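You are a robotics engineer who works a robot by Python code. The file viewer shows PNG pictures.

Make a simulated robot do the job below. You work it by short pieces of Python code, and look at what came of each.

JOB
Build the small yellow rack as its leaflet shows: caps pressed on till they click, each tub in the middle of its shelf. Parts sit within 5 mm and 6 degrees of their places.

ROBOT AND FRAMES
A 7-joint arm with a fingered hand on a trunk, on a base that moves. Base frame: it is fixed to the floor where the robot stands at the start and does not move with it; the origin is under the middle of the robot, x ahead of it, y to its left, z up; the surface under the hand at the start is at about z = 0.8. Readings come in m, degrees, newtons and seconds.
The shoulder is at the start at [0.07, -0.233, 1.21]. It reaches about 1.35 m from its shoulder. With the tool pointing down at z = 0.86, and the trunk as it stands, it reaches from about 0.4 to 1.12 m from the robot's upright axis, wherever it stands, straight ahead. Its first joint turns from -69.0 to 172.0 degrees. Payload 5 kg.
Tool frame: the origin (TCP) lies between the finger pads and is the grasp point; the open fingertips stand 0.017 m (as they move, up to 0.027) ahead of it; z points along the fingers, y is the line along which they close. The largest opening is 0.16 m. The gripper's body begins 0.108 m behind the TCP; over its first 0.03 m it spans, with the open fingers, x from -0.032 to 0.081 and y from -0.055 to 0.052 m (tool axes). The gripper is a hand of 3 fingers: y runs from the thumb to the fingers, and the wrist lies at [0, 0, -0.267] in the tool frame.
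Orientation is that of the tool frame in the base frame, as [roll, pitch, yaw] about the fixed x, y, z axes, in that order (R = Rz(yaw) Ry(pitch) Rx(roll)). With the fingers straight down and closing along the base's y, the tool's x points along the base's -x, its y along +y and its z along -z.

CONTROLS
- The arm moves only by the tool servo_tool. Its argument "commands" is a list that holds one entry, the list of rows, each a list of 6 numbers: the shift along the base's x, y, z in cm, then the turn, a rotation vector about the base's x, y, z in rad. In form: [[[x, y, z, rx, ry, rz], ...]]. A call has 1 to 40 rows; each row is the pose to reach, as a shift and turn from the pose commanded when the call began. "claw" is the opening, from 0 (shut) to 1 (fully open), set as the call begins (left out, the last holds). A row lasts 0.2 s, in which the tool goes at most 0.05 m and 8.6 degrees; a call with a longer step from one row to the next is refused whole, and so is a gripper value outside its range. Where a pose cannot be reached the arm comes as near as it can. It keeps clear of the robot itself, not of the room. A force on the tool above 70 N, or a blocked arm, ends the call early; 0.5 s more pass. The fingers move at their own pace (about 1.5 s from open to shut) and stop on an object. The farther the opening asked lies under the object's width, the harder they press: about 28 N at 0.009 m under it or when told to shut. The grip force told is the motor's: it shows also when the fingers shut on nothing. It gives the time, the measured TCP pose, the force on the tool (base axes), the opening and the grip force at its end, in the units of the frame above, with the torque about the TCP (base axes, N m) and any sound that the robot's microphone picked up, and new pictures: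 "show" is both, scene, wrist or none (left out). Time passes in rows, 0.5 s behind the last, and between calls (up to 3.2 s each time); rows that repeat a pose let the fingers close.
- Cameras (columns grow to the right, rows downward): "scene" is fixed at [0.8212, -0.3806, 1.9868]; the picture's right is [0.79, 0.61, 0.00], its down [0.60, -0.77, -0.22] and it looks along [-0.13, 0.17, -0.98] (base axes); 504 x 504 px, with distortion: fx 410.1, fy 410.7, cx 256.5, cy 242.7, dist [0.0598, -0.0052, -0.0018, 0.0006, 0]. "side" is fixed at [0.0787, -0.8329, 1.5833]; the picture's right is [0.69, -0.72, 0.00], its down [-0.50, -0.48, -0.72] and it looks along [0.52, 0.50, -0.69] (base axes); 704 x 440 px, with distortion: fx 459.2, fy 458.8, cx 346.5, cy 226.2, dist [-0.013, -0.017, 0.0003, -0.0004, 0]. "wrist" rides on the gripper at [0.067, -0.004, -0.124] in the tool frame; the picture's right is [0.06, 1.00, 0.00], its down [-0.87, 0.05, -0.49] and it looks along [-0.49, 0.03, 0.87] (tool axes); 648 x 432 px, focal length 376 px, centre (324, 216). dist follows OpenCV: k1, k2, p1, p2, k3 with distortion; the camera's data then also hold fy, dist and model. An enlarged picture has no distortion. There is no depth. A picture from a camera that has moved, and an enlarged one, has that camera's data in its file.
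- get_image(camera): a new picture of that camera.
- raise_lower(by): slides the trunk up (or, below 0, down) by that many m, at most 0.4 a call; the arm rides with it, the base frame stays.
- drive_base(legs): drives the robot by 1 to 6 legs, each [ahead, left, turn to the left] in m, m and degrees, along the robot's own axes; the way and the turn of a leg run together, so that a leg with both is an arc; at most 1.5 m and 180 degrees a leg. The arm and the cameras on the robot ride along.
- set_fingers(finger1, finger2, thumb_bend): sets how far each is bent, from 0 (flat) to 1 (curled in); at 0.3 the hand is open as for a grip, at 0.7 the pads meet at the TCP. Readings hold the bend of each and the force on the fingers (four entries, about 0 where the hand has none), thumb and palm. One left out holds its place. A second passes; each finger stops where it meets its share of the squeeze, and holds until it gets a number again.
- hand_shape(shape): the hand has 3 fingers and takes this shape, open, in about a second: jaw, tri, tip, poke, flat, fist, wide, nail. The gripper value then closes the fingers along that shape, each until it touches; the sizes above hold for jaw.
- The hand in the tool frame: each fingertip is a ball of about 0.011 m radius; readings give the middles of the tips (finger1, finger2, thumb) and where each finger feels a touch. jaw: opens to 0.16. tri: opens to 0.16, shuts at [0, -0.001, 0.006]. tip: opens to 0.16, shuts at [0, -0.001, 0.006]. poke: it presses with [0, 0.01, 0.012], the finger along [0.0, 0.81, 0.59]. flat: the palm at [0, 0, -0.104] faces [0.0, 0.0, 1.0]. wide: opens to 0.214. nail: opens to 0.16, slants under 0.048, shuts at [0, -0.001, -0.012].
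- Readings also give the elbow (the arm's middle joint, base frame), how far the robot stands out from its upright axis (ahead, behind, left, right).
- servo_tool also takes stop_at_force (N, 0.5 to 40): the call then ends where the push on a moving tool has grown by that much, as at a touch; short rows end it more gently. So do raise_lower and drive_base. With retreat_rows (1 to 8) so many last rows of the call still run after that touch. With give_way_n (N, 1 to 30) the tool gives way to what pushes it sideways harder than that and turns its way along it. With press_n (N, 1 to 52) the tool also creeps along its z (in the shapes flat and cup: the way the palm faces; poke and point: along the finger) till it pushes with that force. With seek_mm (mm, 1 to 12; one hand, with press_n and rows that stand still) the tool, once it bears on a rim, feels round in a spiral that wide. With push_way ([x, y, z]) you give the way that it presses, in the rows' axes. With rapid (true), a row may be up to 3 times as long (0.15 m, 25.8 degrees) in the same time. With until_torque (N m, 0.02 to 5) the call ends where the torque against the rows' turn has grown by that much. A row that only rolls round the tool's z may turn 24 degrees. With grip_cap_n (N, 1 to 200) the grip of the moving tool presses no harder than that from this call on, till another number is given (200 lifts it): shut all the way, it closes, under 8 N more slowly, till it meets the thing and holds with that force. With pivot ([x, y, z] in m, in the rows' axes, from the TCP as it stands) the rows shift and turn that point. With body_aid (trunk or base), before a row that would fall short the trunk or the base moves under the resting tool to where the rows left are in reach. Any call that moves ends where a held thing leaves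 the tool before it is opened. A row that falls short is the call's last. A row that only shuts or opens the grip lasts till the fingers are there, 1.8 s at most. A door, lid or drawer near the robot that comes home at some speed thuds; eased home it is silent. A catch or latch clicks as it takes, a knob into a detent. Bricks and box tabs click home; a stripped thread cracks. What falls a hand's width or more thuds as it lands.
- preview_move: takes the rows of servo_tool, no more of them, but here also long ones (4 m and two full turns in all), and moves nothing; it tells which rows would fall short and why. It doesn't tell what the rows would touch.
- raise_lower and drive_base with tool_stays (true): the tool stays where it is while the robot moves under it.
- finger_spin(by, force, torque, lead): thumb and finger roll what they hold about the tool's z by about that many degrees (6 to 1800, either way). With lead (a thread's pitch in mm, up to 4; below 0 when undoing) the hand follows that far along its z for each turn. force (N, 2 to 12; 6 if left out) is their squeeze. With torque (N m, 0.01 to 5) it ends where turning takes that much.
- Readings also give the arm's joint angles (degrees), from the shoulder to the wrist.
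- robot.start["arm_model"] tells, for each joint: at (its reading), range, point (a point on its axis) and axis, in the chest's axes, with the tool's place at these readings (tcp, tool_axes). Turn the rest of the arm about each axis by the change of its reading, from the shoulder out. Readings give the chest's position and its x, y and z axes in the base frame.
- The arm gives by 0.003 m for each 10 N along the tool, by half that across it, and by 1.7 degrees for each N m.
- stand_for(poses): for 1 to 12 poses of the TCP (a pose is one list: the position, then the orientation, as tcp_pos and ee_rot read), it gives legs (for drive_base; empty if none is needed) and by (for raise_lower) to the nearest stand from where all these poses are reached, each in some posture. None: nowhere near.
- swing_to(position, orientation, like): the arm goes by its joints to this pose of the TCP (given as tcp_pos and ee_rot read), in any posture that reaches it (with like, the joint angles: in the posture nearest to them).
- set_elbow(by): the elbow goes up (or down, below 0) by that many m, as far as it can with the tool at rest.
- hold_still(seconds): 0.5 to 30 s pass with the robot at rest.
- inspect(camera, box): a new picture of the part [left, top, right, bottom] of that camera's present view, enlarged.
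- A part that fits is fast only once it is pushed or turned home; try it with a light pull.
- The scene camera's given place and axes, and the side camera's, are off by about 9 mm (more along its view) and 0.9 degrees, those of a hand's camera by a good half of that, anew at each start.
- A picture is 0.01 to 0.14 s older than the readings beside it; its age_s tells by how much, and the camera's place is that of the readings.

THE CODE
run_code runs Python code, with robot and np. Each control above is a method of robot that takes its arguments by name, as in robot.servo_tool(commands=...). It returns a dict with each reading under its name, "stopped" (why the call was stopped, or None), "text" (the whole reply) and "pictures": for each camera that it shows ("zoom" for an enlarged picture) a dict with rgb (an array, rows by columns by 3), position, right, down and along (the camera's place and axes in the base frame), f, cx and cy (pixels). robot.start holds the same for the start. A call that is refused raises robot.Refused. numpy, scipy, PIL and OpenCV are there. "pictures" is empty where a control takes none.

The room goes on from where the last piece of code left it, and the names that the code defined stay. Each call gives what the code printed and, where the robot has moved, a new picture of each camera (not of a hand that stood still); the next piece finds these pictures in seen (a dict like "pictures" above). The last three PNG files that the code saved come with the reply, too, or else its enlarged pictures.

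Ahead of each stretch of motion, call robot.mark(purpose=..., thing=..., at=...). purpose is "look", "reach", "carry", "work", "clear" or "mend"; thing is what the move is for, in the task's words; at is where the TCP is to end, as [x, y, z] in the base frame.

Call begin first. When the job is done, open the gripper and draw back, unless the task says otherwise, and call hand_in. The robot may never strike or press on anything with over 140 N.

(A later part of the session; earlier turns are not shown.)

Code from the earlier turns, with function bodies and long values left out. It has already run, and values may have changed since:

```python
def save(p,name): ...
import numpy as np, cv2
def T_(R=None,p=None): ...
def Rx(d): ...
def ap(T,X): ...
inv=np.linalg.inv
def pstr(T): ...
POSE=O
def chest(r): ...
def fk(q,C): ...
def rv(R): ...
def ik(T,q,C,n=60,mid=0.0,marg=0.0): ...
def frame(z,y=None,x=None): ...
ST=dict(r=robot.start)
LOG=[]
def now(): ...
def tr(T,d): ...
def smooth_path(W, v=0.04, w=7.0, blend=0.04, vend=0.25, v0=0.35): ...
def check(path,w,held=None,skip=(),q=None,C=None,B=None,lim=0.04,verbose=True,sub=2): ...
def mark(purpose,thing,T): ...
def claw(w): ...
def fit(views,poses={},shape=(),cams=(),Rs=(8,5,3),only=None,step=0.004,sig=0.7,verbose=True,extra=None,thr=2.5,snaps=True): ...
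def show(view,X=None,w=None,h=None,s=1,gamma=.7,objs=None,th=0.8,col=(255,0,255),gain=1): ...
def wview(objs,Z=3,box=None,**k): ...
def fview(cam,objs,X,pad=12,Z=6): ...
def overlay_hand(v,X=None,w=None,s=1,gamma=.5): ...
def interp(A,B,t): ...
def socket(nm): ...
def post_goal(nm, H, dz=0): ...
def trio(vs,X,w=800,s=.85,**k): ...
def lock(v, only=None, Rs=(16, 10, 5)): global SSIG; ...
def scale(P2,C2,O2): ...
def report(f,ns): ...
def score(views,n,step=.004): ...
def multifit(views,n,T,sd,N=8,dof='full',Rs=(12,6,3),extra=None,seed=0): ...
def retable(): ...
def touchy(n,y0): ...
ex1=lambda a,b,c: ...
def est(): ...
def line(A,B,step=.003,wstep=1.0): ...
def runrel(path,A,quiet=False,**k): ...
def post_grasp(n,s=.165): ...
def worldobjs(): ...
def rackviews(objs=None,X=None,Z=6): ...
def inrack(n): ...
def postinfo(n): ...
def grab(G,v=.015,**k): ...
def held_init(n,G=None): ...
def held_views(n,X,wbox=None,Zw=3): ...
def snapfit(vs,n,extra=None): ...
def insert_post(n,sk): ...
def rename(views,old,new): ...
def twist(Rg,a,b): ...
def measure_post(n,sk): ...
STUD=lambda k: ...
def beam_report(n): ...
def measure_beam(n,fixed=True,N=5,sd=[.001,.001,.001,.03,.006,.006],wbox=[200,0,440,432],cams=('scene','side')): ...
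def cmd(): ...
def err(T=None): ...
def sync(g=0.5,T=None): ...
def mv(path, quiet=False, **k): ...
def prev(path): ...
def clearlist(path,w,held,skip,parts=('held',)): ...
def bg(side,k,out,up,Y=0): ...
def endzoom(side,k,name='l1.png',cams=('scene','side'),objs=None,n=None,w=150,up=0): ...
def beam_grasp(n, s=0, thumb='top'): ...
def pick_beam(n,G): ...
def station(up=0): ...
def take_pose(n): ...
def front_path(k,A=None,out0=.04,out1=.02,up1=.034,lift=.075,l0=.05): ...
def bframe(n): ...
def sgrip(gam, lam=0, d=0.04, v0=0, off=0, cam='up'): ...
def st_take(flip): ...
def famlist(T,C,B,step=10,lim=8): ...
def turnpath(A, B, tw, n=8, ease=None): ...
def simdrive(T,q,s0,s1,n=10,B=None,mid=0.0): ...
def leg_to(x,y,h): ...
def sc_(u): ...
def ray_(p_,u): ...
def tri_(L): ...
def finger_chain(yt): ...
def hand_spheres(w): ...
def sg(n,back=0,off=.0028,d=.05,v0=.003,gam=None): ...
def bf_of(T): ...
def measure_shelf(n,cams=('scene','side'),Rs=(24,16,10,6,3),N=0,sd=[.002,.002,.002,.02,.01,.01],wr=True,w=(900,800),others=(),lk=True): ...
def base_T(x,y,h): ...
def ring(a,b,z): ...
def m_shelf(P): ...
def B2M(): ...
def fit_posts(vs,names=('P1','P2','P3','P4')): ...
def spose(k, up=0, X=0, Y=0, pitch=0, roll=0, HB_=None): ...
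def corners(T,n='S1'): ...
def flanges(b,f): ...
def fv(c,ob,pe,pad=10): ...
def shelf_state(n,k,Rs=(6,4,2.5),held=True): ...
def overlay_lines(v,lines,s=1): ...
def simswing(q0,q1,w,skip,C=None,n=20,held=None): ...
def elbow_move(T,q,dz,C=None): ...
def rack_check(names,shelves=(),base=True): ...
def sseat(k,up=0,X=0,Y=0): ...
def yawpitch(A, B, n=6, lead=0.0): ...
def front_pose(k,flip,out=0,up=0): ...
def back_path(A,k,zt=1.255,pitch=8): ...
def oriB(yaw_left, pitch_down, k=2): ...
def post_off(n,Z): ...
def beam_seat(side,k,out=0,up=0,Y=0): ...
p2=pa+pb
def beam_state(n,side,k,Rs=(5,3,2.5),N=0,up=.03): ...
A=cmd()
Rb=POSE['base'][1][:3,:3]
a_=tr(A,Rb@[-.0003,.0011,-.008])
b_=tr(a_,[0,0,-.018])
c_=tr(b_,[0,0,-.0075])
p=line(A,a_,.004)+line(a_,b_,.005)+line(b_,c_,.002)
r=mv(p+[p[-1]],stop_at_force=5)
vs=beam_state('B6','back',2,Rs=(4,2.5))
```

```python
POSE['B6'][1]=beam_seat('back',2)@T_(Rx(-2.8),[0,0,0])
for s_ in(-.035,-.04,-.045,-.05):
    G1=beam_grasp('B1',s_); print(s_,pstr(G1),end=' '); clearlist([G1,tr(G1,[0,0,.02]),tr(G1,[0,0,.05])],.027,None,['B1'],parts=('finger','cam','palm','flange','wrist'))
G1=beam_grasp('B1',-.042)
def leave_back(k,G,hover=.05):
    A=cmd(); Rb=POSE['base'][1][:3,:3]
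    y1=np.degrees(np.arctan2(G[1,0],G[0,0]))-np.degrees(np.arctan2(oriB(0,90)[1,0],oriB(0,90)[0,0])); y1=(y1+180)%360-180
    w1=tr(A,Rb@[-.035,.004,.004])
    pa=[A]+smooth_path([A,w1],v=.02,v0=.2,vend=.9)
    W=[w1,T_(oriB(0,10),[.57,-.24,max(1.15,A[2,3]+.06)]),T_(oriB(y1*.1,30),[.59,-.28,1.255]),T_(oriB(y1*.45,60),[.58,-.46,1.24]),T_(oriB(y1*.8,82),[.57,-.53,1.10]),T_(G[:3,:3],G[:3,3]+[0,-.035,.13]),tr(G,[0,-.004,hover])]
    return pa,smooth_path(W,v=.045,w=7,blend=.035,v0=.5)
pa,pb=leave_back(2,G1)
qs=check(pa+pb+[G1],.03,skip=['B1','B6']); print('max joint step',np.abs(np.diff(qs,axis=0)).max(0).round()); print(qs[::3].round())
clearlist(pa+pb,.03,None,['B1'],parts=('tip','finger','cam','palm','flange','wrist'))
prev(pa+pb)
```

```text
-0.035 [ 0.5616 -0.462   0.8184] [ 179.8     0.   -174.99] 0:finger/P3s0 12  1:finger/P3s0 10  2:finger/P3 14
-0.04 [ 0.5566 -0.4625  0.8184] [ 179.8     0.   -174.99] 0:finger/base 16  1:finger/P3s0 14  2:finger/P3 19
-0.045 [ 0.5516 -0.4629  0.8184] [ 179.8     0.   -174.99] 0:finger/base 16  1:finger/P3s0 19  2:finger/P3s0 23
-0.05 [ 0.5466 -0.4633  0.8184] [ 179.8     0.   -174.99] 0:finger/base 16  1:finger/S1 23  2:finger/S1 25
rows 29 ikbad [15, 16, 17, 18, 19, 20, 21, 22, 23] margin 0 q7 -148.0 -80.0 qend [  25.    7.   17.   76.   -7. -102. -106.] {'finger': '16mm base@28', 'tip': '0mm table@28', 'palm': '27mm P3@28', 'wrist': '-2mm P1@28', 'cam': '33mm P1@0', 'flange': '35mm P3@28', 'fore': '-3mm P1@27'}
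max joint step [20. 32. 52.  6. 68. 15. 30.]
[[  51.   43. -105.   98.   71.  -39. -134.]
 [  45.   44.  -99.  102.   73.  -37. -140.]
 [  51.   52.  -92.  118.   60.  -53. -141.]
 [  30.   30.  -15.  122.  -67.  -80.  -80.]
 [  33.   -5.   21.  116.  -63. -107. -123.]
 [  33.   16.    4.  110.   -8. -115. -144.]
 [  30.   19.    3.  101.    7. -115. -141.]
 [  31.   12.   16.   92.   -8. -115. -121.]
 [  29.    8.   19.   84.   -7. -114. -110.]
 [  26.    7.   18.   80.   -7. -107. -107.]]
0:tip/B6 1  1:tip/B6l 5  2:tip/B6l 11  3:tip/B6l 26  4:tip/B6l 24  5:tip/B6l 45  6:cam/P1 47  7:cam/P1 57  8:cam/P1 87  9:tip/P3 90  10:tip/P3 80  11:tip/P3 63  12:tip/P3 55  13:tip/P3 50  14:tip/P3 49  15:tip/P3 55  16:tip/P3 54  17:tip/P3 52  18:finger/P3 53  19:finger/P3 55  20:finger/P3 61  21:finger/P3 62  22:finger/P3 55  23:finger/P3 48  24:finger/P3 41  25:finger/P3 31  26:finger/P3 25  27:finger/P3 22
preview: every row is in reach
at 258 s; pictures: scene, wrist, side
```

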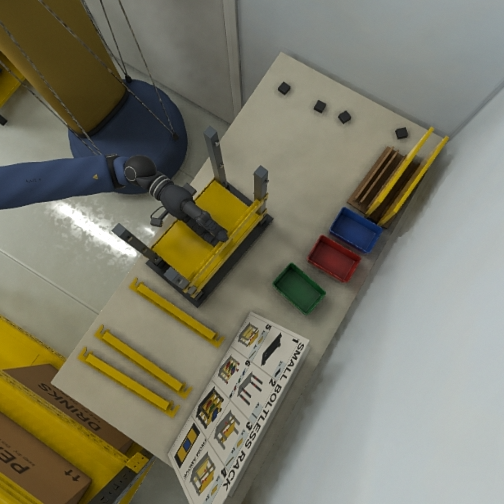

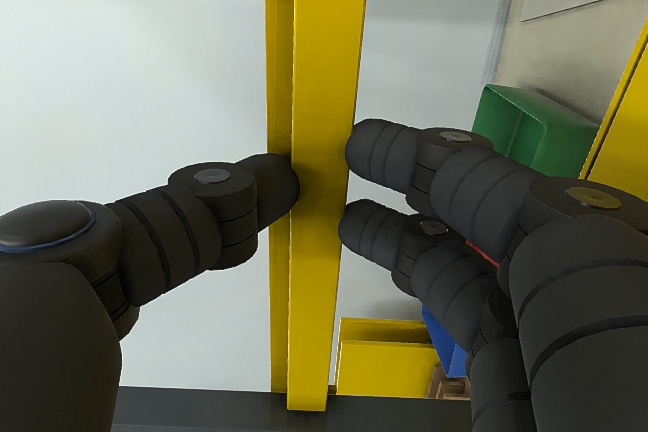

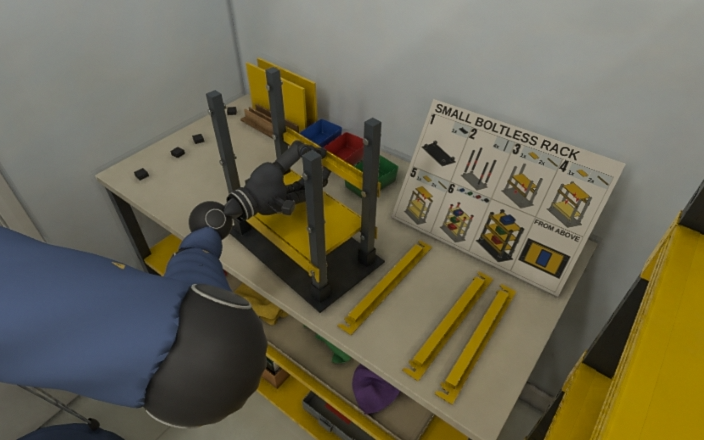

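```python
for L_ in LOG:
    if 'joint angles' in L_ and 105<L_['time_s']<140: print(L_['time_s'],L_['tcp_pos'],L_['ee_rot'],L_['joint angles'],L_['elbow'])
def leave_back(k,G,wp,hover=.05):
    A=cmd(); Rb=POSE['base'][1][:3,:3]
    y1=np.degrees(np.arctan2(G[1,0],G[0,0]))-np.degrees(np.arctan2(oriB(0,90)[1,0],oriB(0,90)[0,0])); y1=(y1+180)%360-180
    w1=tr(A,Rb@[-.028,.003,.002])
    pa=[A]+smooth_path([A,w1],v=.02,v0=.2,vend=.9)
    W=[w1]+[T_(oriB(y1*f,pd),X) for X,f,pd in wp]+[T_(G[:3,:3],G[:3,3]+[0,-.035,.13]),tr(G,[0,-.004,hover])]
    return pa,smooth_path(W,v=.045,w=7,blend=.035,v0=.5)
for wp in([([.585,-.24,1.10],0,0),([.66,-.25,1.25],0,3),([.69,-.46,1.27],0,15),([.68,-.56,1.15],.25,50),([.61,-.55,1.02],.7,82)],
          [([.585,-.24,1.10],0,0),([.68,-.25,1.24],-.1,8),([.72,-.36,1.26],-.1,35),([.68,-.52,1.18],.2,65),([.61,-.55,1.03],.7,85)],
          [([.585,-.24,1.10],0,0),([.68,-.24,1.20],0,20),([.72,-.30,1.25],0,50),([.68,-.50,1.22],.3,75),([.61,-.55,1.05],.7,88)]):
    pa,pb=leave_back(2,G1,wp)
    for mid in(0.03,0.0):
        q=np.array(ST['r']['joint angles']); qs=[]
        for T in pa+pb+[G1]: q,e=ik(T,q,chest(ST['r']),n=15,mid=mid); qs.append(q)
        qs=np.array(qs); print(mid,'max joint step',np.abs(np.diff(qs,axis=0)).max(0).round(),'j6 min',qs[:,5].min().round(),qs[-1].round())
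    qs=check(pa+pb+[G1],.03,skip=['B1','B6'])
```

```text
105.3 [0.6202, -0.5538, 0.8199] [-178.0, 0.1, -173.6] [83.1, 47.5, -122.8, 71.8, -52.8, 4.4, 21.5] [0.2812, -0.6261, 1.439]
106.6 [0.6198, -0.5568, 0.8177] [180.0, 0.1, -173.7] [82.5, 48.0, -122.3, 70.5, -52.2, 6.8, 20.1] [0.2757, -0.6288, 1.4385]
107.3 [0.6201, -0.5574, 0.8183] [-179.9, 0.1, -173.7] [82.5, 47.9, -122.3, 70.5, -52.3, 6.6, 20.2] [0.2777, -0.6282, 1.4371]
107.9 [0.621, -0.5573, 0.8187] [-179.7, 0.0, -173.8] [82.6, 47.9, -122.4, 70.5, -52.4, 6.4, 20.3] [0.2777, -0.6282, 1.4371]
109.6 [0.619, -0.557, 0.8745] [179.8, 0.1, -173.7] [86.8, 50.7, -121.0, 75.2, -56.8, 5.9, 20.5] [0.2648, -0.65, 1.4677]
115.5 [0.6502, -0.2455, 1.2173] [-89.3, 0.1, -91.8] [70.1, 48.8, -116.3, 121.2, 84.7, -51.5, -149.9] [0.2534, -0.6331, 1.3606]
118.1 [0.6275, -0.2433, 0.9301] [-89.3, 0.2, -91.7] [32.6, 41.5, -90.3, 95.6, 71.9, -26.3, -140.3] [0.1274, -0.5769, 1.1342]
120.4 [0.608, -0.2447, 0.9273] [-90.3, 0.3, -91.8] [31.3, 42.3, -90.4, 97.5, 72.8, -26.3, -141.5] [0.1139, -0.5815, 1.1328]
124.5 [0.608, -0.2428, 0.8941] [-90.6, 0.1, -91.7] [30.0, 40.8, -90.1, 93.6, 72.1, -24.8, -139.4] [0.1102, -0.5677, 1.12]
126.1 [0.6078, -0.243, 0.8945] [-90.6, 0.2, -91.7] [30.0, 40.8, -90.1, 93.6, 72.1, -24.8, -139.4] [0.1102, -0.5677, 1.12]
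131.6 [0.7189, -0.2714, 0.9207] [176.7, 0.2, -85.7] [81.7, 29.0, -103.9, 65.2, -73.2, 2.4, -57.2] [0.3877, -0.4733, 1.4257]
133.1 [0.7178, -0.2713, 0.8315] [176.7, 0.2, -85.7] [78.1, 25.8, -109.4, 59.1, -66.0, 4.4, -58.7] [0.3898, -0.4461, 1.3871]
135.4 [0.7187, -0.2705, 0.8193] [176.9, 0.3, -85.8] [77.1, 25.1, -109.5, 57.8, -65.1, 4.2, -59.1] [0.3926, -0.4379, 1.3787]
136.2 [0.7172, -0.2693, 0.8195] [178.5, 0.1, -85.7] [77.1, 26.2, -109.2, 59.9, -63.8, 2.4, -58.1] [0.3908, -0.4497, 1.3776]
137.8 [0.718, -0.2691, 0.8199] [178.1, 0.2, -85.5] [77.1, 25.9, -109.3, 59.4, -64.1, 3.0, -58.5] [0.3904, -0.4478, 1.3795]
139.2 [0.7172, -0.2692, 0.8521] [178.3, 0.1, -85.7] [79.1, 27.4, -108.4, 62.8, -66.1, 2.4, -57.0] [0.3897, -0.4608, 1.396]
0.03 max joint step [ 3.  5.  4.  5. 13.  6. 11.] j6 min -54.0 [ 67.  45. -91.  67. -68.  -8.  16.]
0.0 max joint step [ 4.  5.  2.  5. 13.  4. 11.] j6 min -56.0 [ 62.  45. -80.  66. -72. -14.  13.]
rows 35 ikbad [] margin 0 q7 -143.0 18.0 qend [ 67.  45. -91.  67. -68.  -8.  16.] {'finger': '16mm base@34', 'tip': '0mm table@34', 'palm': '27mm P3@34', 'wrist': '25mm P3@34', 'cam': '33mm P1@0', 'flange': '35mm P3@34', 'fore': '49mm P1@34'}
0.03 max joint step [ 4.  3.  4.  5. 21.  5. 15.] j6 min -47.0 [ 70.  45. -96.  68. -66.  -6.  18.]
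0.0 max joint step [ 5.  3.  4.  5. 21.  6. 15.] j6 min -49.0 [ 66.  45. -88.  67. -69. -10.  15.]
rows 34 ikbad [] margin 2 q7 -143.0 20.0 qend [ 70.  45. -96.  68. -66.  -6.  18.] {'finger': '16mm base@33', 'tip': '0mm table@33', 'palm': '27mm P3@33', 'wrist': '25mm P3@33', 'cam': '24mm P1@7', 'flange': '35mm P3@33', 'fore': '46mm P1@33'}
0.03 max joint step [ 6.  3. 14.  6. 33.  8. 20.] j6 min -61.0 [  73.   45. -102.   69.  -63.   -3.   20.]
0.0 max joint step [ 6.  3. 14.  6. 33.  8. 22.] j6 min -61.0 [ 67.  45. -91.  68. -68.  -8.  17.]
rows 32 ikbad [] margin 0 q7 -143.0 22.0 qend [  73.   45. -102.   69.  -63.   -3.   20.] {'finger': '16mm base@31', 'tip': '0mm table@31', 'palm': '27mm P3@31', 'wrist': '25mm P3@31', 'cam': '33mm P1@0', 'flange': '35mm P3@31', 'fore': '44mm P1@31'}
at 258 s; pictures: none, as the robot has not moved
```

```python
pa,pb=leave_back(2,G1,[([.585,-.24,1.10],0,0),([.66,-.25,1.25],0,3),([.69,-.46,1.27],0,15),([.68,-.56,1.15],.25,50),([.61,-.55,1.02],.7,82)])
clearlist(pa+pb,.03,None,['B1'],parts=('tip','finger','cam','palm','flange','wrist'))
if prev(pa+pb):
    mark('clear','beam for level 2, back',pa[-1])
    r=mv(pa,claw=claw(.031))
    if not r['stopped']:
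        mark('reach','beam for level 2, front',G1)
        r=mv(pb+[pb[-1]]*2,claw=claw(.027)); print(r['elbow'])
        ob=[k for k in worldobjs()]
        vw=wview(ob,Z=2); lock(vw,ob)
        print('est-now',((est()[:3,3]-now()[:3,3])*1000).round(1),'est rel G',pstr(inv(G1)@est()))
        save(show(vw),'l2.png')
        check([cmd(),G1],.027,skip=['B1'])
```

```text
0:tip/B6 1  1:tip/B6l 5  2:tip/B6l 9  3:tip/B6l 20  4:tip/B6l 14  5:tip/B6 33  6:cam/P1 36  7:cam/P1 33  8:cam/P1 52  9:cam/P1 85  10:finger/P3 59  11:finger/P3 36  12:finger/P3 40  13:finger/P3 49  14:finger/P3 64  15:finger/P3 64  16:finger/P3 69  17:finger/P3 77  18:finger/P3 87  19:finger/P3 98  20:finger/P3 96  21:finger/P3 90  22:palm/P3 85  23:palm/P3 80  24:palm/P3 78  25:palm/P3 77  26:palm/P3 78  27:finger/P3 69  28:finger/P3 58  29:finger/P3 49  30:finger/P3 41  31:finger/P3 31  32:finger/P3 25  33:finger/P3 22
preview: every row is in reach
t 260.3 stop None | tcp [0.5801, -0.2391, 1.0169] err [0.2 1.4 2.8] [ 0.1  -0.16  0.08] F [0.3, 0.0, -0.1] M [-0.01, 0.04, 0.01] w 0.0331 g 0.0 q [46, 44, -100, 102, 73, -37, -140] {}
t 266.9 stop None | tcp [0.5537, -0.4663, 0.8688] err [-0.9  0.3  0.4] [-0.01  0.1   0.09] F [0.5, 0.1, -0.5] M [0.04, 0.02, 0.01] w 0.027 g 0.1 q [75, 48, -99, 74, -68, -4, 21] {'mean force': [0.45, 0.04, -0.48]}
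[0.1885, -0.6175, 1.3944]
fit  wr:99/0.30
snap [4.0301 0.6969 0.1587] [-0.2351  0.702  -0.0106]
est-now [ 4.1  0.7 -0.1] est rel G [-0.0029 -0.0031 -0.0503] [ 0.17  0.8  -0.1 ]
rows 2 ikbad [] margin 16 q7 19.0 21.0 qend [ 71.  45. -99.  69. -64.  -4.  19.] {'finger': '16mm base@1', 'tip': '0mm table@1', 'palm': '27mm P3@1', 'flange': '35mm P3@1', 'wrist': '25mm P3@1', 'fore': '45mm P1@1'}
at 267 s; pictures: scene, wrist, side, l2.png
```

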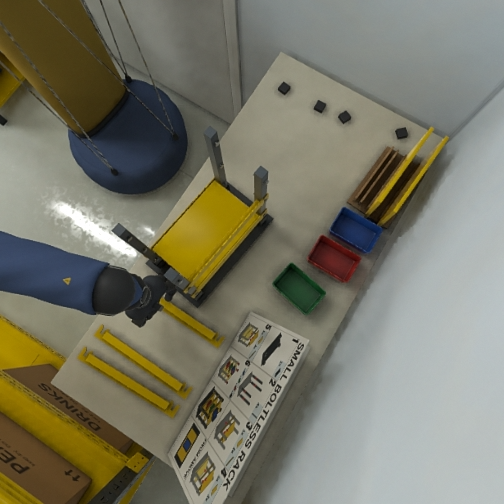

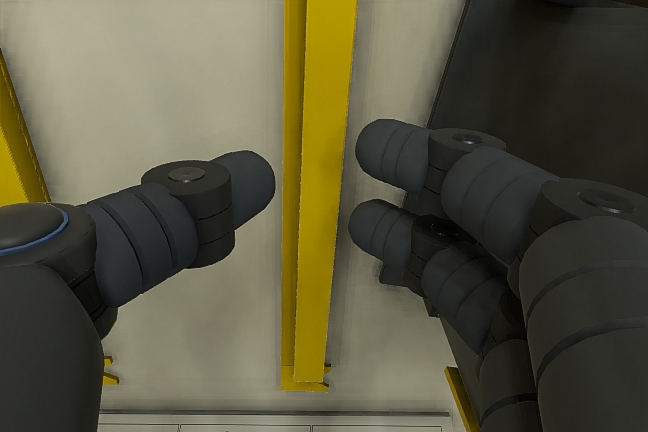

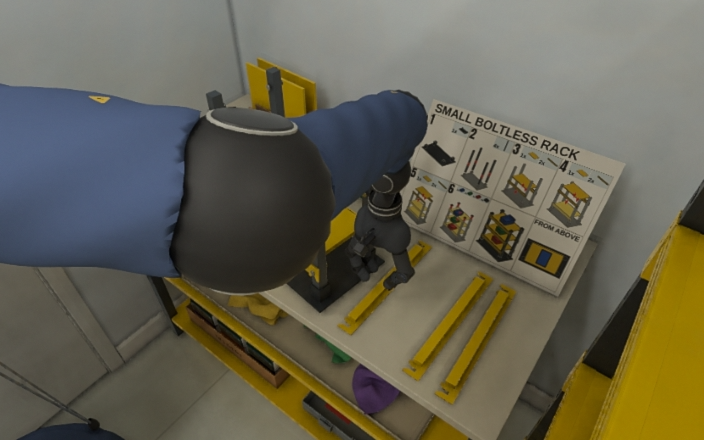

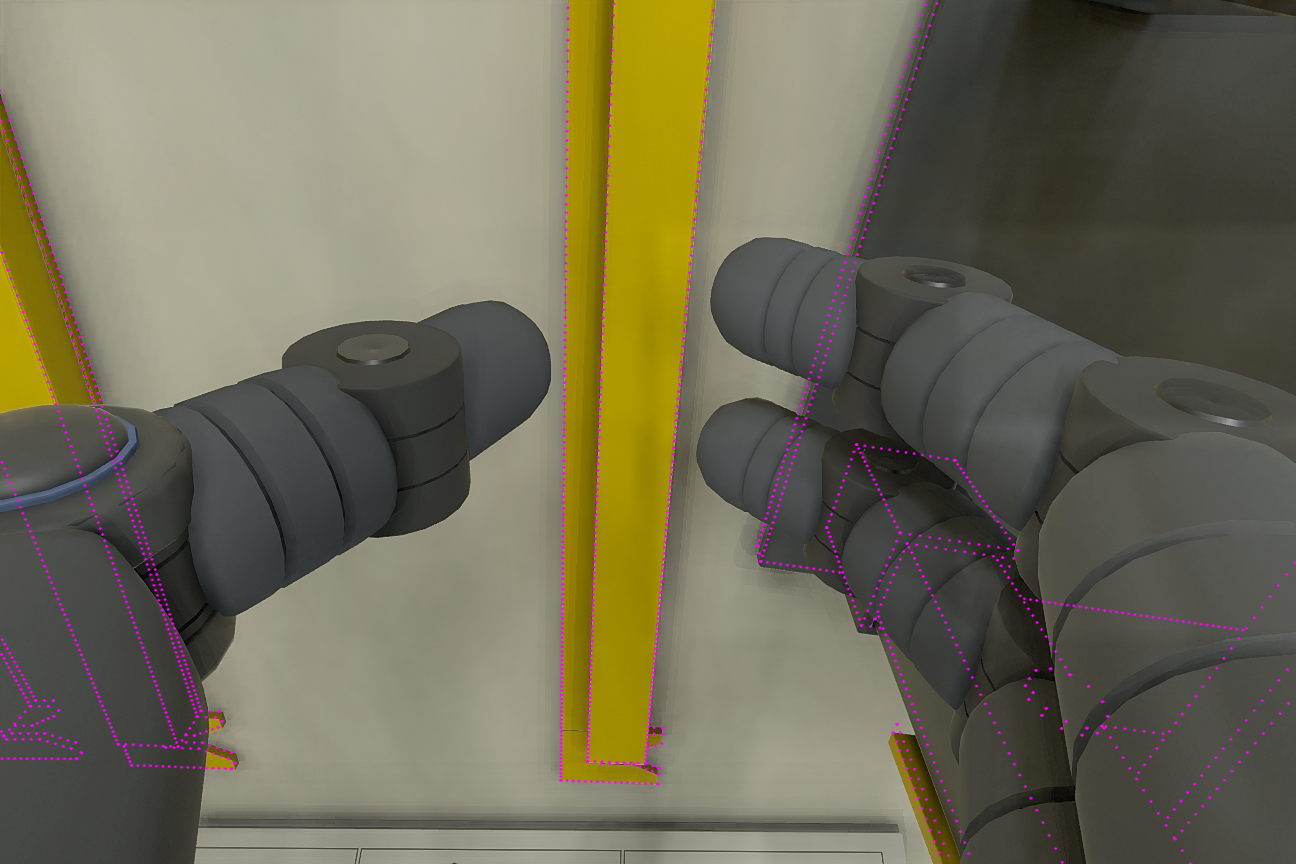

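```python
def pick2(n,G,dy=0):
    G=G@T_(None,[0,dy,0])
    p=smooth_path([cmd(),tr(G,[0,0,.026]),tr(G,[0,0,.006])],v=.014,blend=.01,vend=.3)
    p+=line(p[-1],tr(G,[0,0,-.0026]),.0015)
    r=mv(p+[p[-1]],claw=claw(.027)); e=inv(G)@now(); print(pstr(e),r['finger forces'],r.get('touch'))
    ff=r['finger forces']
    ok=(not r['stopped']) and ff[4]>.5 and ff[0]+ff[1]>1 and abs(e[2,3])<.002 and r['wrist_force'][2]<16
    if ok:
        r=mv([cmd()]*5,claw=0); print(r['finger forces'])
    return ok
ok=pick2('B1',G1,-.0004)
vw=wview(worldobjs(),Z=2); save(show(vw),'l2.png')
```

```text
t 269.4 stop None | tcp [0.5552, -0.4623, 0.819] err [0.6 0.7 3.2] [-0.19 -0.12  0.09] F [-0.5, -1.0, 5.2] M [-0.07, 0.01, 0.0] w 0.0279 g 0.3 q [72, 46, -100, 70, -64, -4, 20] {'touch': [[0.0144, 0.0215, 0.018], [-0.0148, 0.0221, 0.0178], [0.0005, -0.0282, 0.0175]]}
[-0.0006  0.0007 -0.0006] [ 0.2  -0.1  -0.09] [0.9, 1.3, 0.1, 0.0, 3.9, 0.0] [[0.0144, 0.0215, 0.018], [-0.0148, 0.0221, 0.0178], [0.0005, -0.0282, 0.0175]]
t 270.7 stop None | tcp [0.5557, -0.4623, 0.8187] err [1.1 0.7 2.9] [-0.19 -0.12  0.09] F [0.0, -1.2, 4.9] M [-0.08, -0.04, 0.0] w 0.0181 g 28.0 q [72, 46, -100, 70, -64, -4, 20] {'mean force': [-0.23, -1.42, 6.65], 'touch': [[0.015, 0.0099, 0.0061], [-0.0146, 0.0109, 0.007], [-0.0001, -0.0123, 0.0062]]}
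[11.4, 13.1, 0.1, 0.0, 30.1, 0.0]
at 271 s; pictures: scene, wrist, side, l2.png
```

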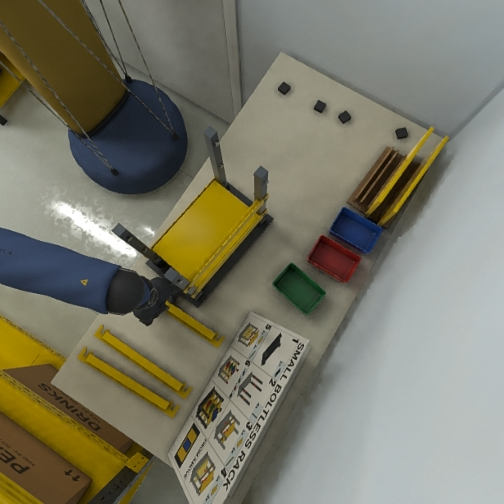

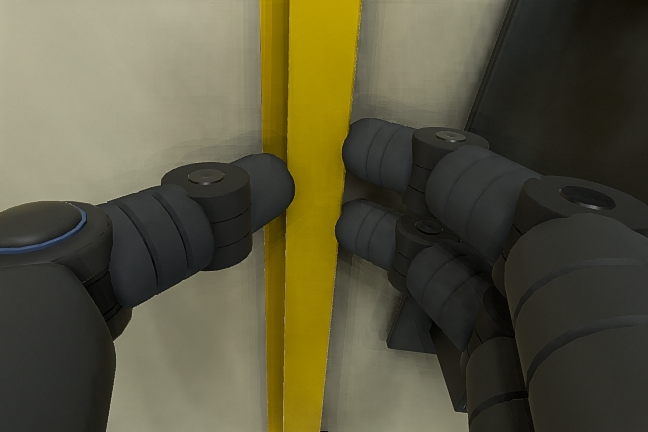

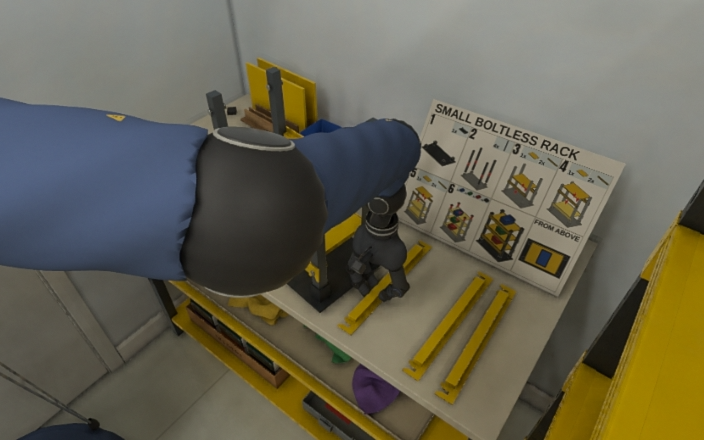

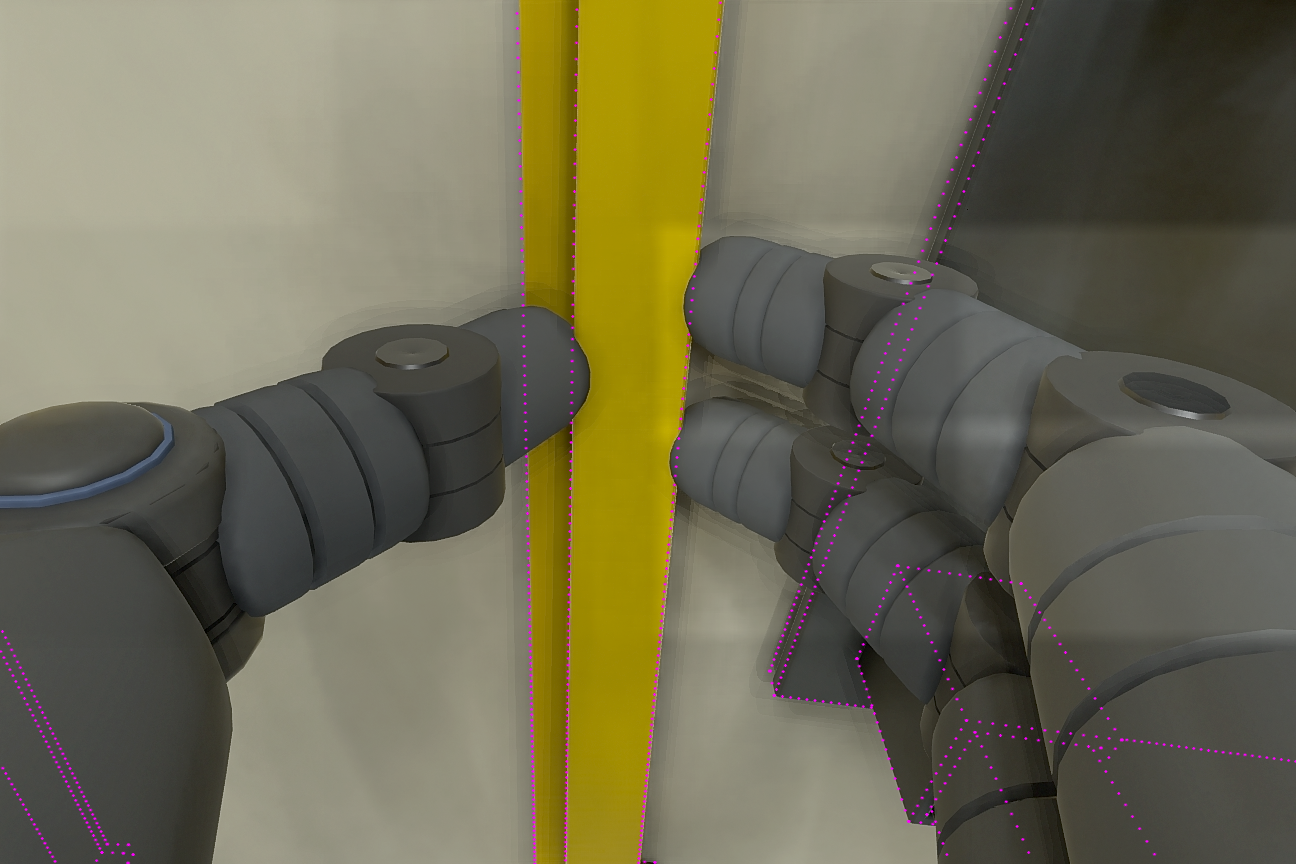

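```python
H=held_init('B1',now()); print(pstr(H))
def to_station(n,up=.010):
    H=POSE['h'+n][1]; A=cmd(); Gs_=station(up)@inv(H); y=min(A[1,3]-.02,Gs_[1,3]-.085)
    W=[A,tr(A,[0,-.003,.03]),T_(interp(A,Gs_,.4)[:3,:3],[(A[0,3]+Gs_[0,3])/2,min(y,(A[1,3]+y)/2),1.0]),T_(Gs_[:3,:3],[Gs_[0,3],Gs_[1,3]-.075,Gs_[2,3]+.025]),tr(Gs_,[0,0,.022]),Gs_]
    return smooth_path(W,v=.04,w=6,blend=.025,v0=.25,vend=.2)
p=to_station('B1')
qs=check(p,.018,held=('beam',H),skip=['B1']); clearlist(p,.018,('beam',H),['B1'],parts=('held','tip','finger','cam','palm','flange','wrist'))
if prev(p):
    mark('carry','beam for level 2, front',station()@inv(H))
    r=mv(p+[p[-1]]*2); print(r['finger forces'],r.get('touch'))
    vs=measure_beam('B1',N=4,sd=[.001,.001,.001,.03,.02,.006]); H=POSE['hB1'][1]; print(pstr(H)); print('rel station',pstr(inv(station())@est()@H))
```

```text
[-0.0408 -0.0206  0.0184] [ -90.     -0.1  -179.91]
rows 15 ikbad [] margin 0 q7 20.0 50.0 qend [ 111.   50. -116.  100.  -79.   11.   50.] {'finger': '17mm P1@8', 'tip': '13mm table@0', 'palm': '29mm P3@0', 'held': '10mm P3@14', 'flange': '36mm P3@0', 'wrist': '27mm P3@0', 'fore': '52mm P1@0', 'elbow': '73mm sidecam@9'}
0:held/table 10  1:finger/P3s0 25  2:finger/P3 33  3:finger/P1s1 37  4:finger/P1 36  5:finger/P1 33  6:finger/P1 26  7:finger/P1 20  8:finger/P1 18  9:finger/P1 25  10:tip/P1 44  11:tip/P1 38  12:held/P3 32  13:held/P3 22  14:held/P3 9
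preview: every row is in reach
t 274.4 stop None | tcp [0.4952, -0.3801, 1.1963] err [-2.8  1.   0. ] [ 0.   0.1 -0. ] F [0.3, 0.0, -1.8] M [0.01, 0.09, 0.01] w 0.0181 g 27.6 q [115, 49, -121, 101, -75, 13, 52] {'mean force': [-0.09, 0.11, -1.8], 'touch': [[0.0148, 0.0098, 0.0065], [-0.0156, 0.0102, 0.0054], [0.0001, -0.0112, 0.005]]}
[11.7, 12.0, 0.1, 0.0, 26.3, 0.0] [[0.0148, 0.0098, 0.0065], [-0.0156, 0.0102, 0.0054], [0.0001, -0.0112, 0.005]]
fit  wr:54/0.82 sc:80/0.37 si:136/0.41
hB1 scores [164, 164, 164, 164] [-0.0417 -0.0196  0.0191] [ -89.27   -0.99 -179.99] [0.12 0.06 0.1  0.34 0.04 0.04]
fit  wr:54/0.24 sc:82/0.14 si:136/0.40
ledge face centre in tool [-42.   -0.    3.9] axes [[-1.0, -0.001, 0.017], [-0.017, -0.014, -1.0], [0.001, -1.0, 0.014]]
true-tcp [ 0.6  0.3 -0.5]
[-0.0417 -0.0197  0.0189] [ -89.22   -0.96 -179.93]
rel station [-0.0014  0.0089 -0.0021] [ 0.74  0.02 -1.  ]
at 274 s; pictures: scene, wrist, side, l1.png
```

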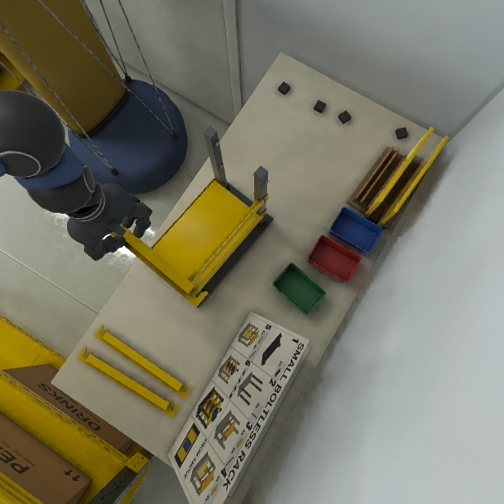

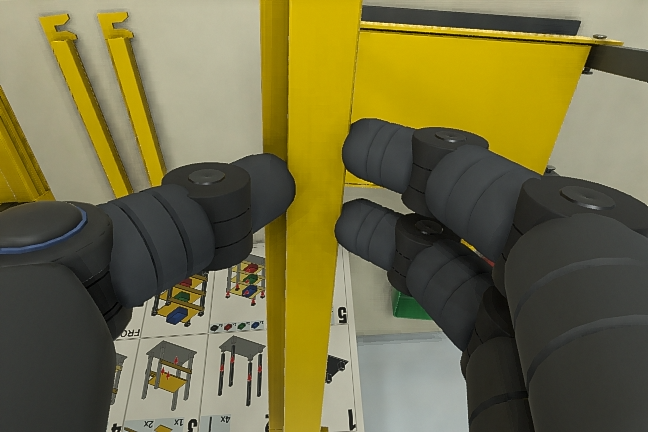

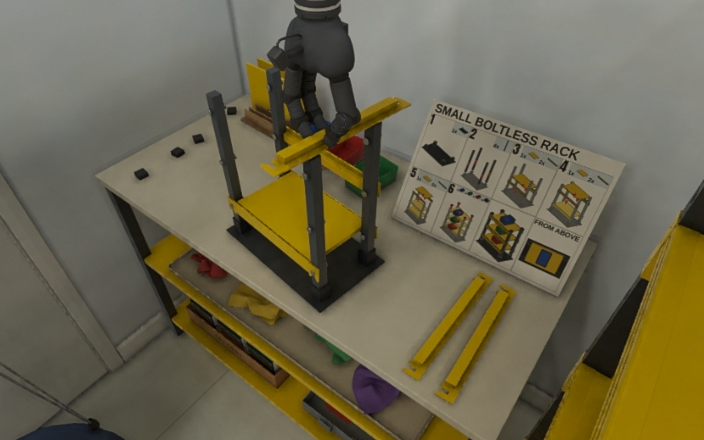

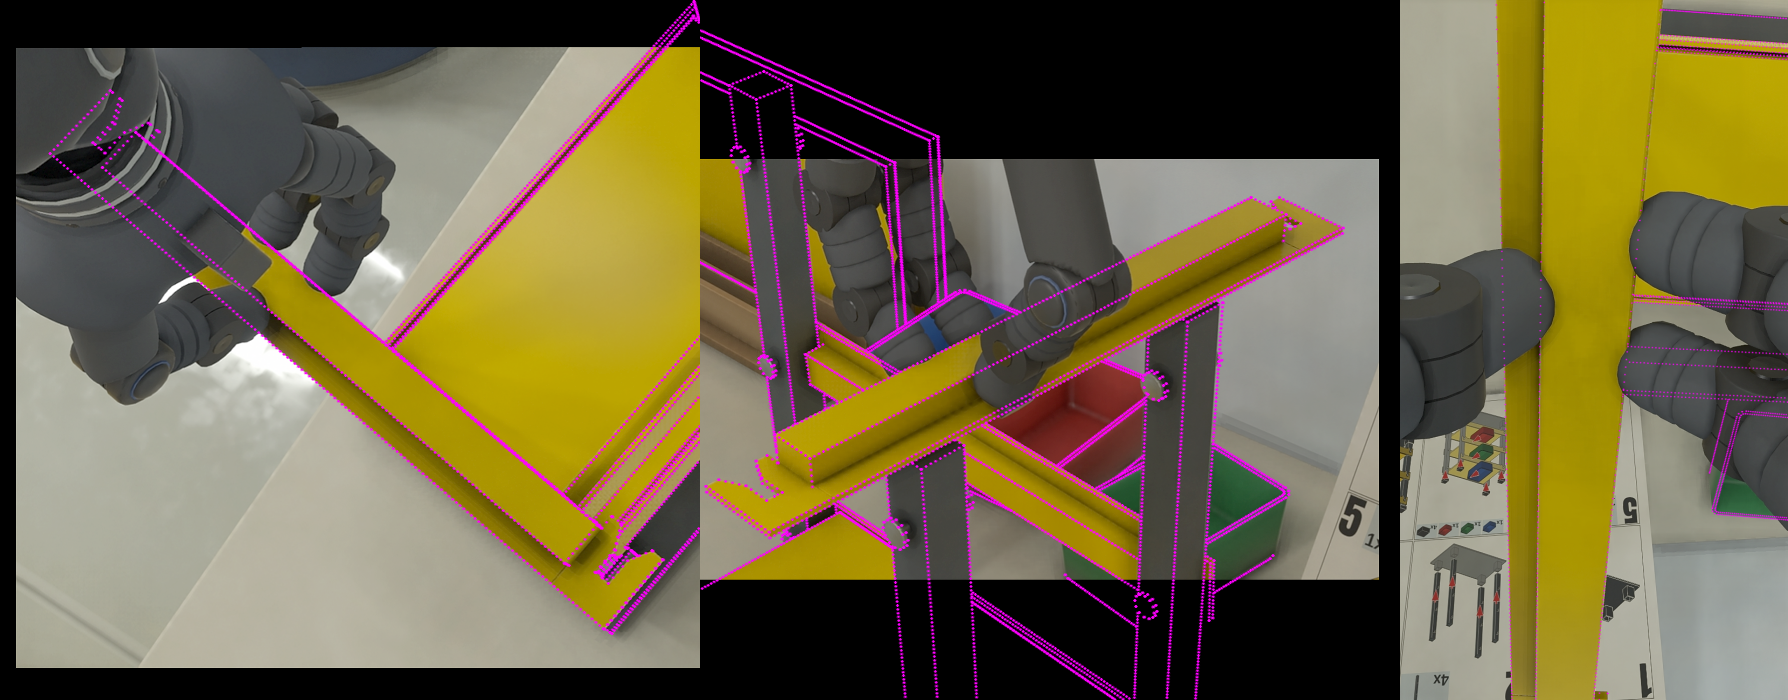

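```python
Gs_=station(-.0008)@T_(None,[0,0,.001])@inv(H)
p=line(cmd(),tr(Gs_,[0,0,.003]),.003)+line(tr(Gs_,[0,0,.003]),Gs_,.0015)
r=mv(p+[p[-1]]*2,stop_at_force=3)
vs=measure_beam('B1',N=1,sd=[.0003,.0003,.0003,.003,.003,.002]); H=POSE['hB1'][1]; print(pstr(H)); print('rel station',pstr(inv(station())@est()@H))
```

```text
t 276.1 stop stopped in row 6: the force on the tool changed by as much as was asked; the commanded pose now lies on the row's line, as far along as the tool got | tcp [0.4949, -0.3825, 1.1859] err [-1.9  0.2 -0. ] [ 0.08 -0.05  0.01] F [-0.5, 0.5, -0.1] M [-0.05, 0.06, -0.01] w 0.018 g 28.1 q [115, 49, -122, 102, -75, 11, 52] {'touch': [[0.0149, 0.01, 0.0065], [-0.015, 0.0101, 0.0053], [-0.0003, -0.0115, 0.0041]]}
fit  wr:53/0.68 sc:78/0.51 si:135/0.38
hB1 scores [159] [-0.042  -0.02    0.0187] [ -88.91   -0.85 -179.8 ] [0.11 0.06 0.1  0.34 0.04 0.04]
fit  wr:52/0.25 sc:86/0.14 si:136/0.40
ledge face centre in tool [-42.1  -0.2   3.2] axes [[-1.0, -0.002, 0.016], [-0.016, -0.021, -1.0], [0.002, -1.0, 0.021]]
true-tcp [ 0.9 -0.1 -0.3]
[-0.0418 -0.0197  0.0183] [ -88.77   -0.89 -179.88]
rel station [-0.0009  0.0002  0.0009] [ 0.56 -0.02  0.09]
at 276 s; pictures: scene, wrist, side, l1.png
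```

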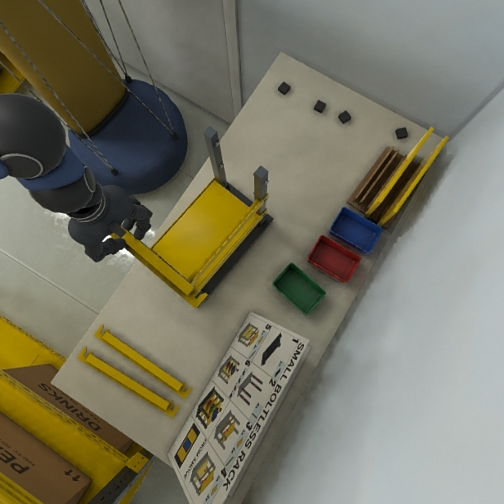

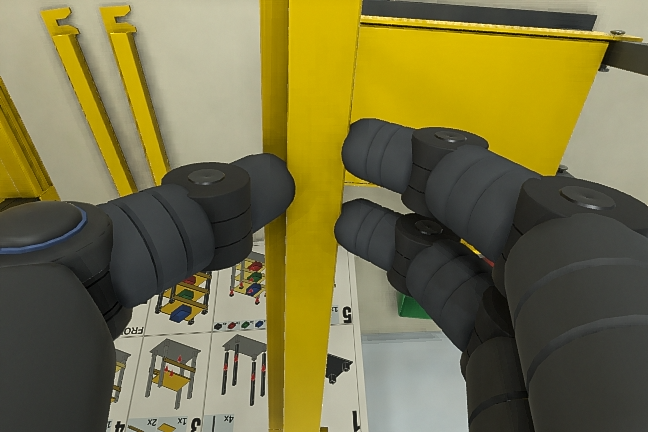

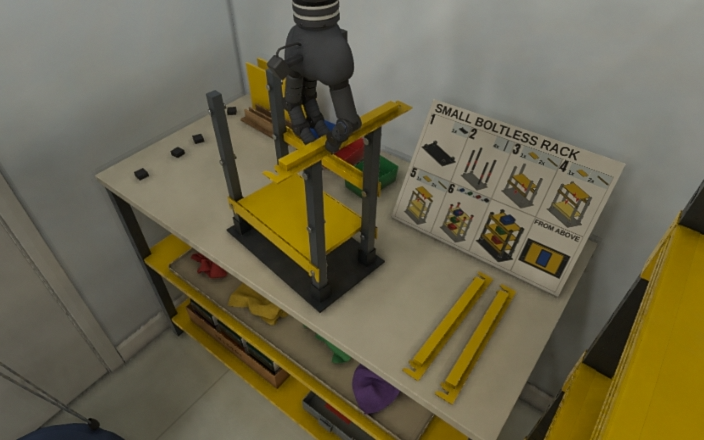

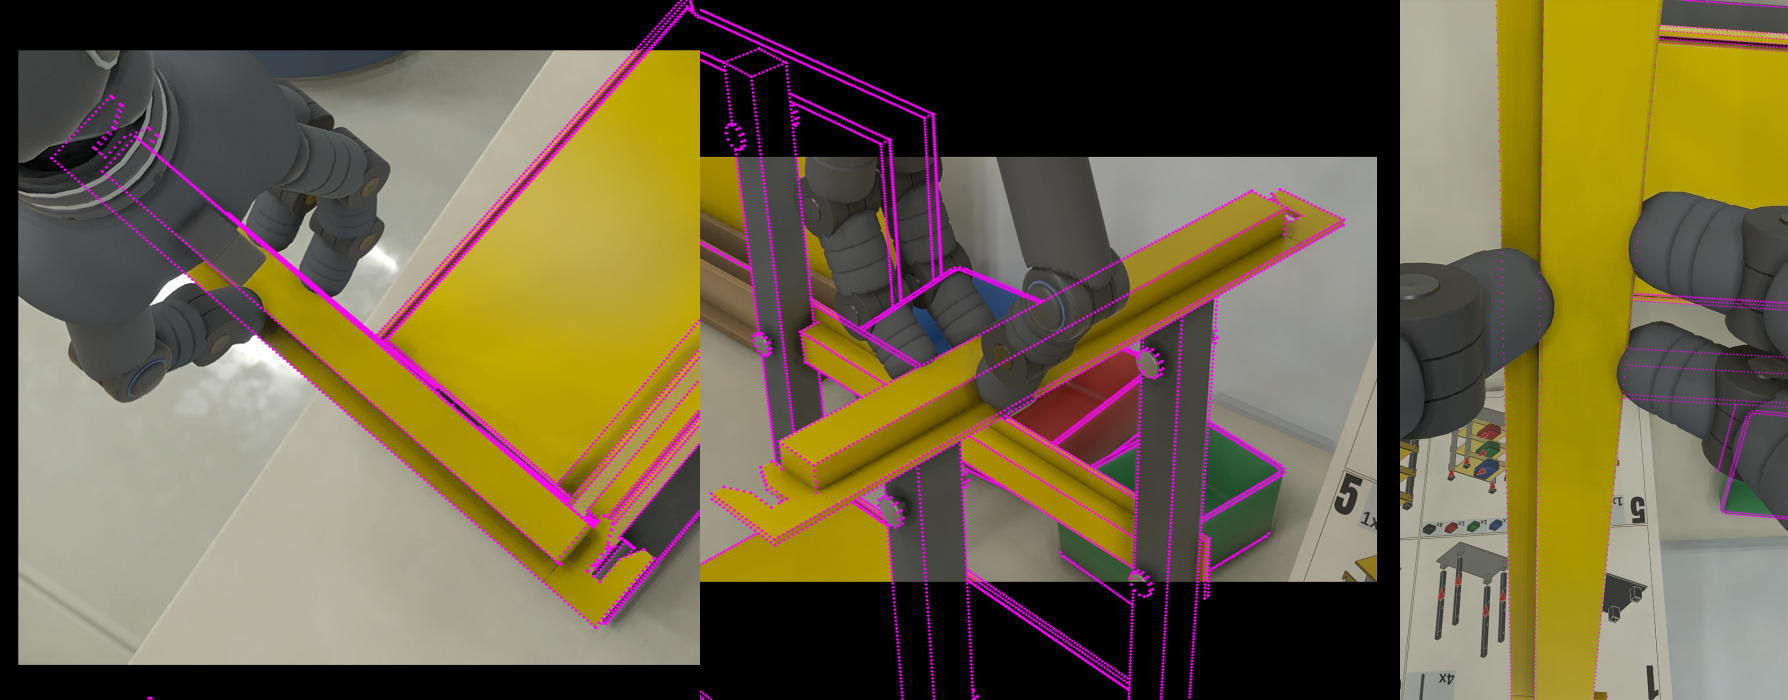

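```python
POSE['B1'][1]=station()@T_(None,[-.0009,0,.0009])
def take_pose(n,flip=True):
    B=POSE[n][1]; R=frame(-B[:3,2],y=-B[:3,1]*(-1 if flip else 1)); c=ap(B,[0,.0074,-.0190]); return T_(R,c-R@np.array([0,-.0005,.005]))
def swing_take(n,rho=.05):
    A=cmd(); Gt=take_pose(n); c=Gt[:3,3]; W=[A,tr(A,[0,0,.028])]
    dx=(A[:3,3]-c)@Gt[:3,0]
    for t in np.linspace(0,1,7)[1:]:
        R=interp(A,Gt,t)[:3,:3]; W.append(T_(R,c-R[:,2]*(rho if t<.99 else .042)+Gt[:3,0]*dx*max(0,1-t*1.6)))
    return [A]+smooth_path(W,v=.03,w=7.5,blend=.012,v0=.15),Gt
p,Gt=swing_take('B1')
qs=check(p+[Gt],.034,skip=[]); clearlist(p,.034,None,[],parts=('tip','finger','cam','palm')); print(qs[::3].round())
print([fk(q,chest(ST['r']))[1][3].round(2).tolist() for q in qs[::3]])
prev(p+[Gt])
```

```text
rows 18 ikbad [] margin 7 q7 32.0 52.0 qend [ 59.  62. -74.  73. -32.  76.  42.] {'fore': '37mm sidecam@8', 'elbow': '21mm sidecam@8', 'finger': '24mm B1@17', 'tip': '2mm B1@0'}
0:tip/B1 1  1:tip/B1l 7  2:tip/B1l 18  3:tip/B1l 23  4:tip/B1l 30  5:tip/B1l 32  6:tip/B1 33  7:tip/B1 31  8:tip/B1 30  9:tip/B1 28  10:tip/B1 27  11:tip/B1 26  12:tip/B1 26  13:tip/B1 24  14:tip/B1 21  15:tip/B1 19  16:tip/B1 19
[[ 114.   49. -121.  101.  -75.   11.   52.]
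 [ 115.   53. -119.   99.  -74.   17.   47.]
 [ 109.   61. -113.   92.  -66.   31.   38.]
 [  99.   65. -108.   83.  -56.   49.   33.]
 [  84.   65.  -99.   75.  -43.   68.   34.]
 [  65.   63.  -82.   70.  -33.   79.   40.]]
[[0.17, -0.64, 1.65], [0.14, -0.66, 1.64], [0.09, -0.71, 1.59], [0.07, -0.73, 1.53], [0.07, -0.73, 1.47], [0.06, -0.72, 1.39]]
preview: every row is in reach
at 276 s; pictures: scene, wrist, side
```

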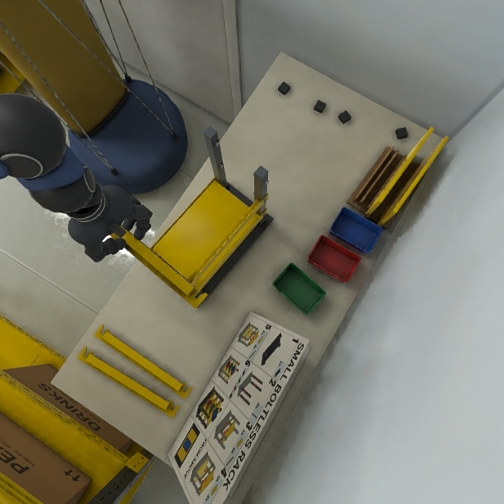

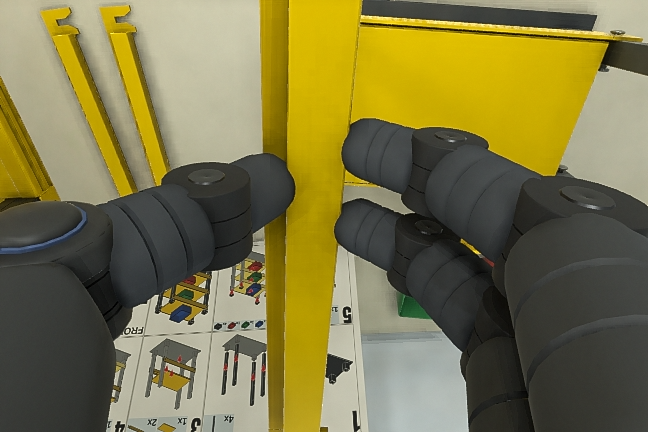

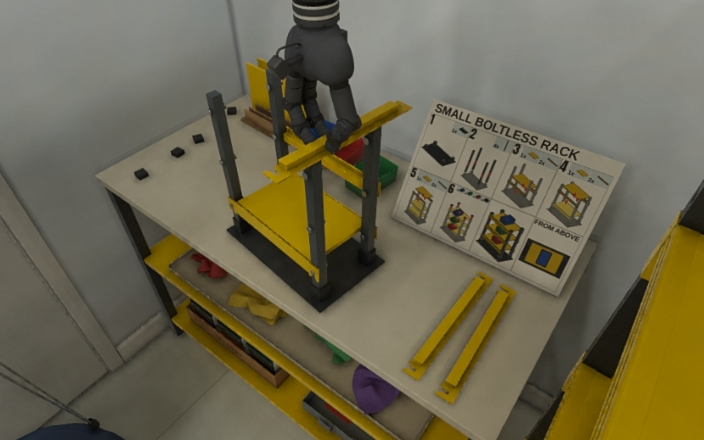

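```python
mark('reach','beam for level 2, front (new grip)',Gt)
r=mv([p[0]]+p+[p[-1]],claw=claw(.034))
ob=worldobjs(); pe=ap(POSE['B1'][1],[[x,0,z] for x in(-.16,.16) for z in(0,-.04)])
vw=wview(ob,Z=2); lock(vw,[k for k in ob if k!='B1'])
vs=[vw,fv('scene',ob,pe),fv('side',ob,pe)]
fit(vs,{'B1':'plane'},only=['B1'],Rs=(6,4,2.5)); print('rel station',pstr(inv(station())@POSE['B1'][1]))
Gt=take_pose('B1'); print('est rel Gt',pstr(inv(Gt)@est()),'cmd',pstr(inv(Gt)@cmd()))
save(show(vw),'l1.png')
```

```text
t 281.1 stop None | tcp [0.5364, -0.4331, 1.1769] err [-0.2 -1.5  1. ] [ 0.2  -0.11  0.19] F [0.5, -0.7, 0.2] M [0.03, 0.01, -0.03] w 0.0337 g 0.2 q [63, 64, -82, 71, -20, 81, 50] {}
fit  wr:306/0.31
snap [-0.4553 -2.3692  0.3774] [-0.0223 -0.0884  0.1523]
fit  wr:59/0.60 sc:132/0.61 si:130/0.58
rel station [-0.0014  0.      0.0012] [ 0.   -0.03  0.  ]
est rel Gt [-0.0006  0.0005 -0.0435] [-0.2   0.17 -0.16] cmd [-0.0005 -0.     -0.0417] [-0.    0.03  0.  ]
at 281 s; pictures: scene, wrist, side, l1.png
```

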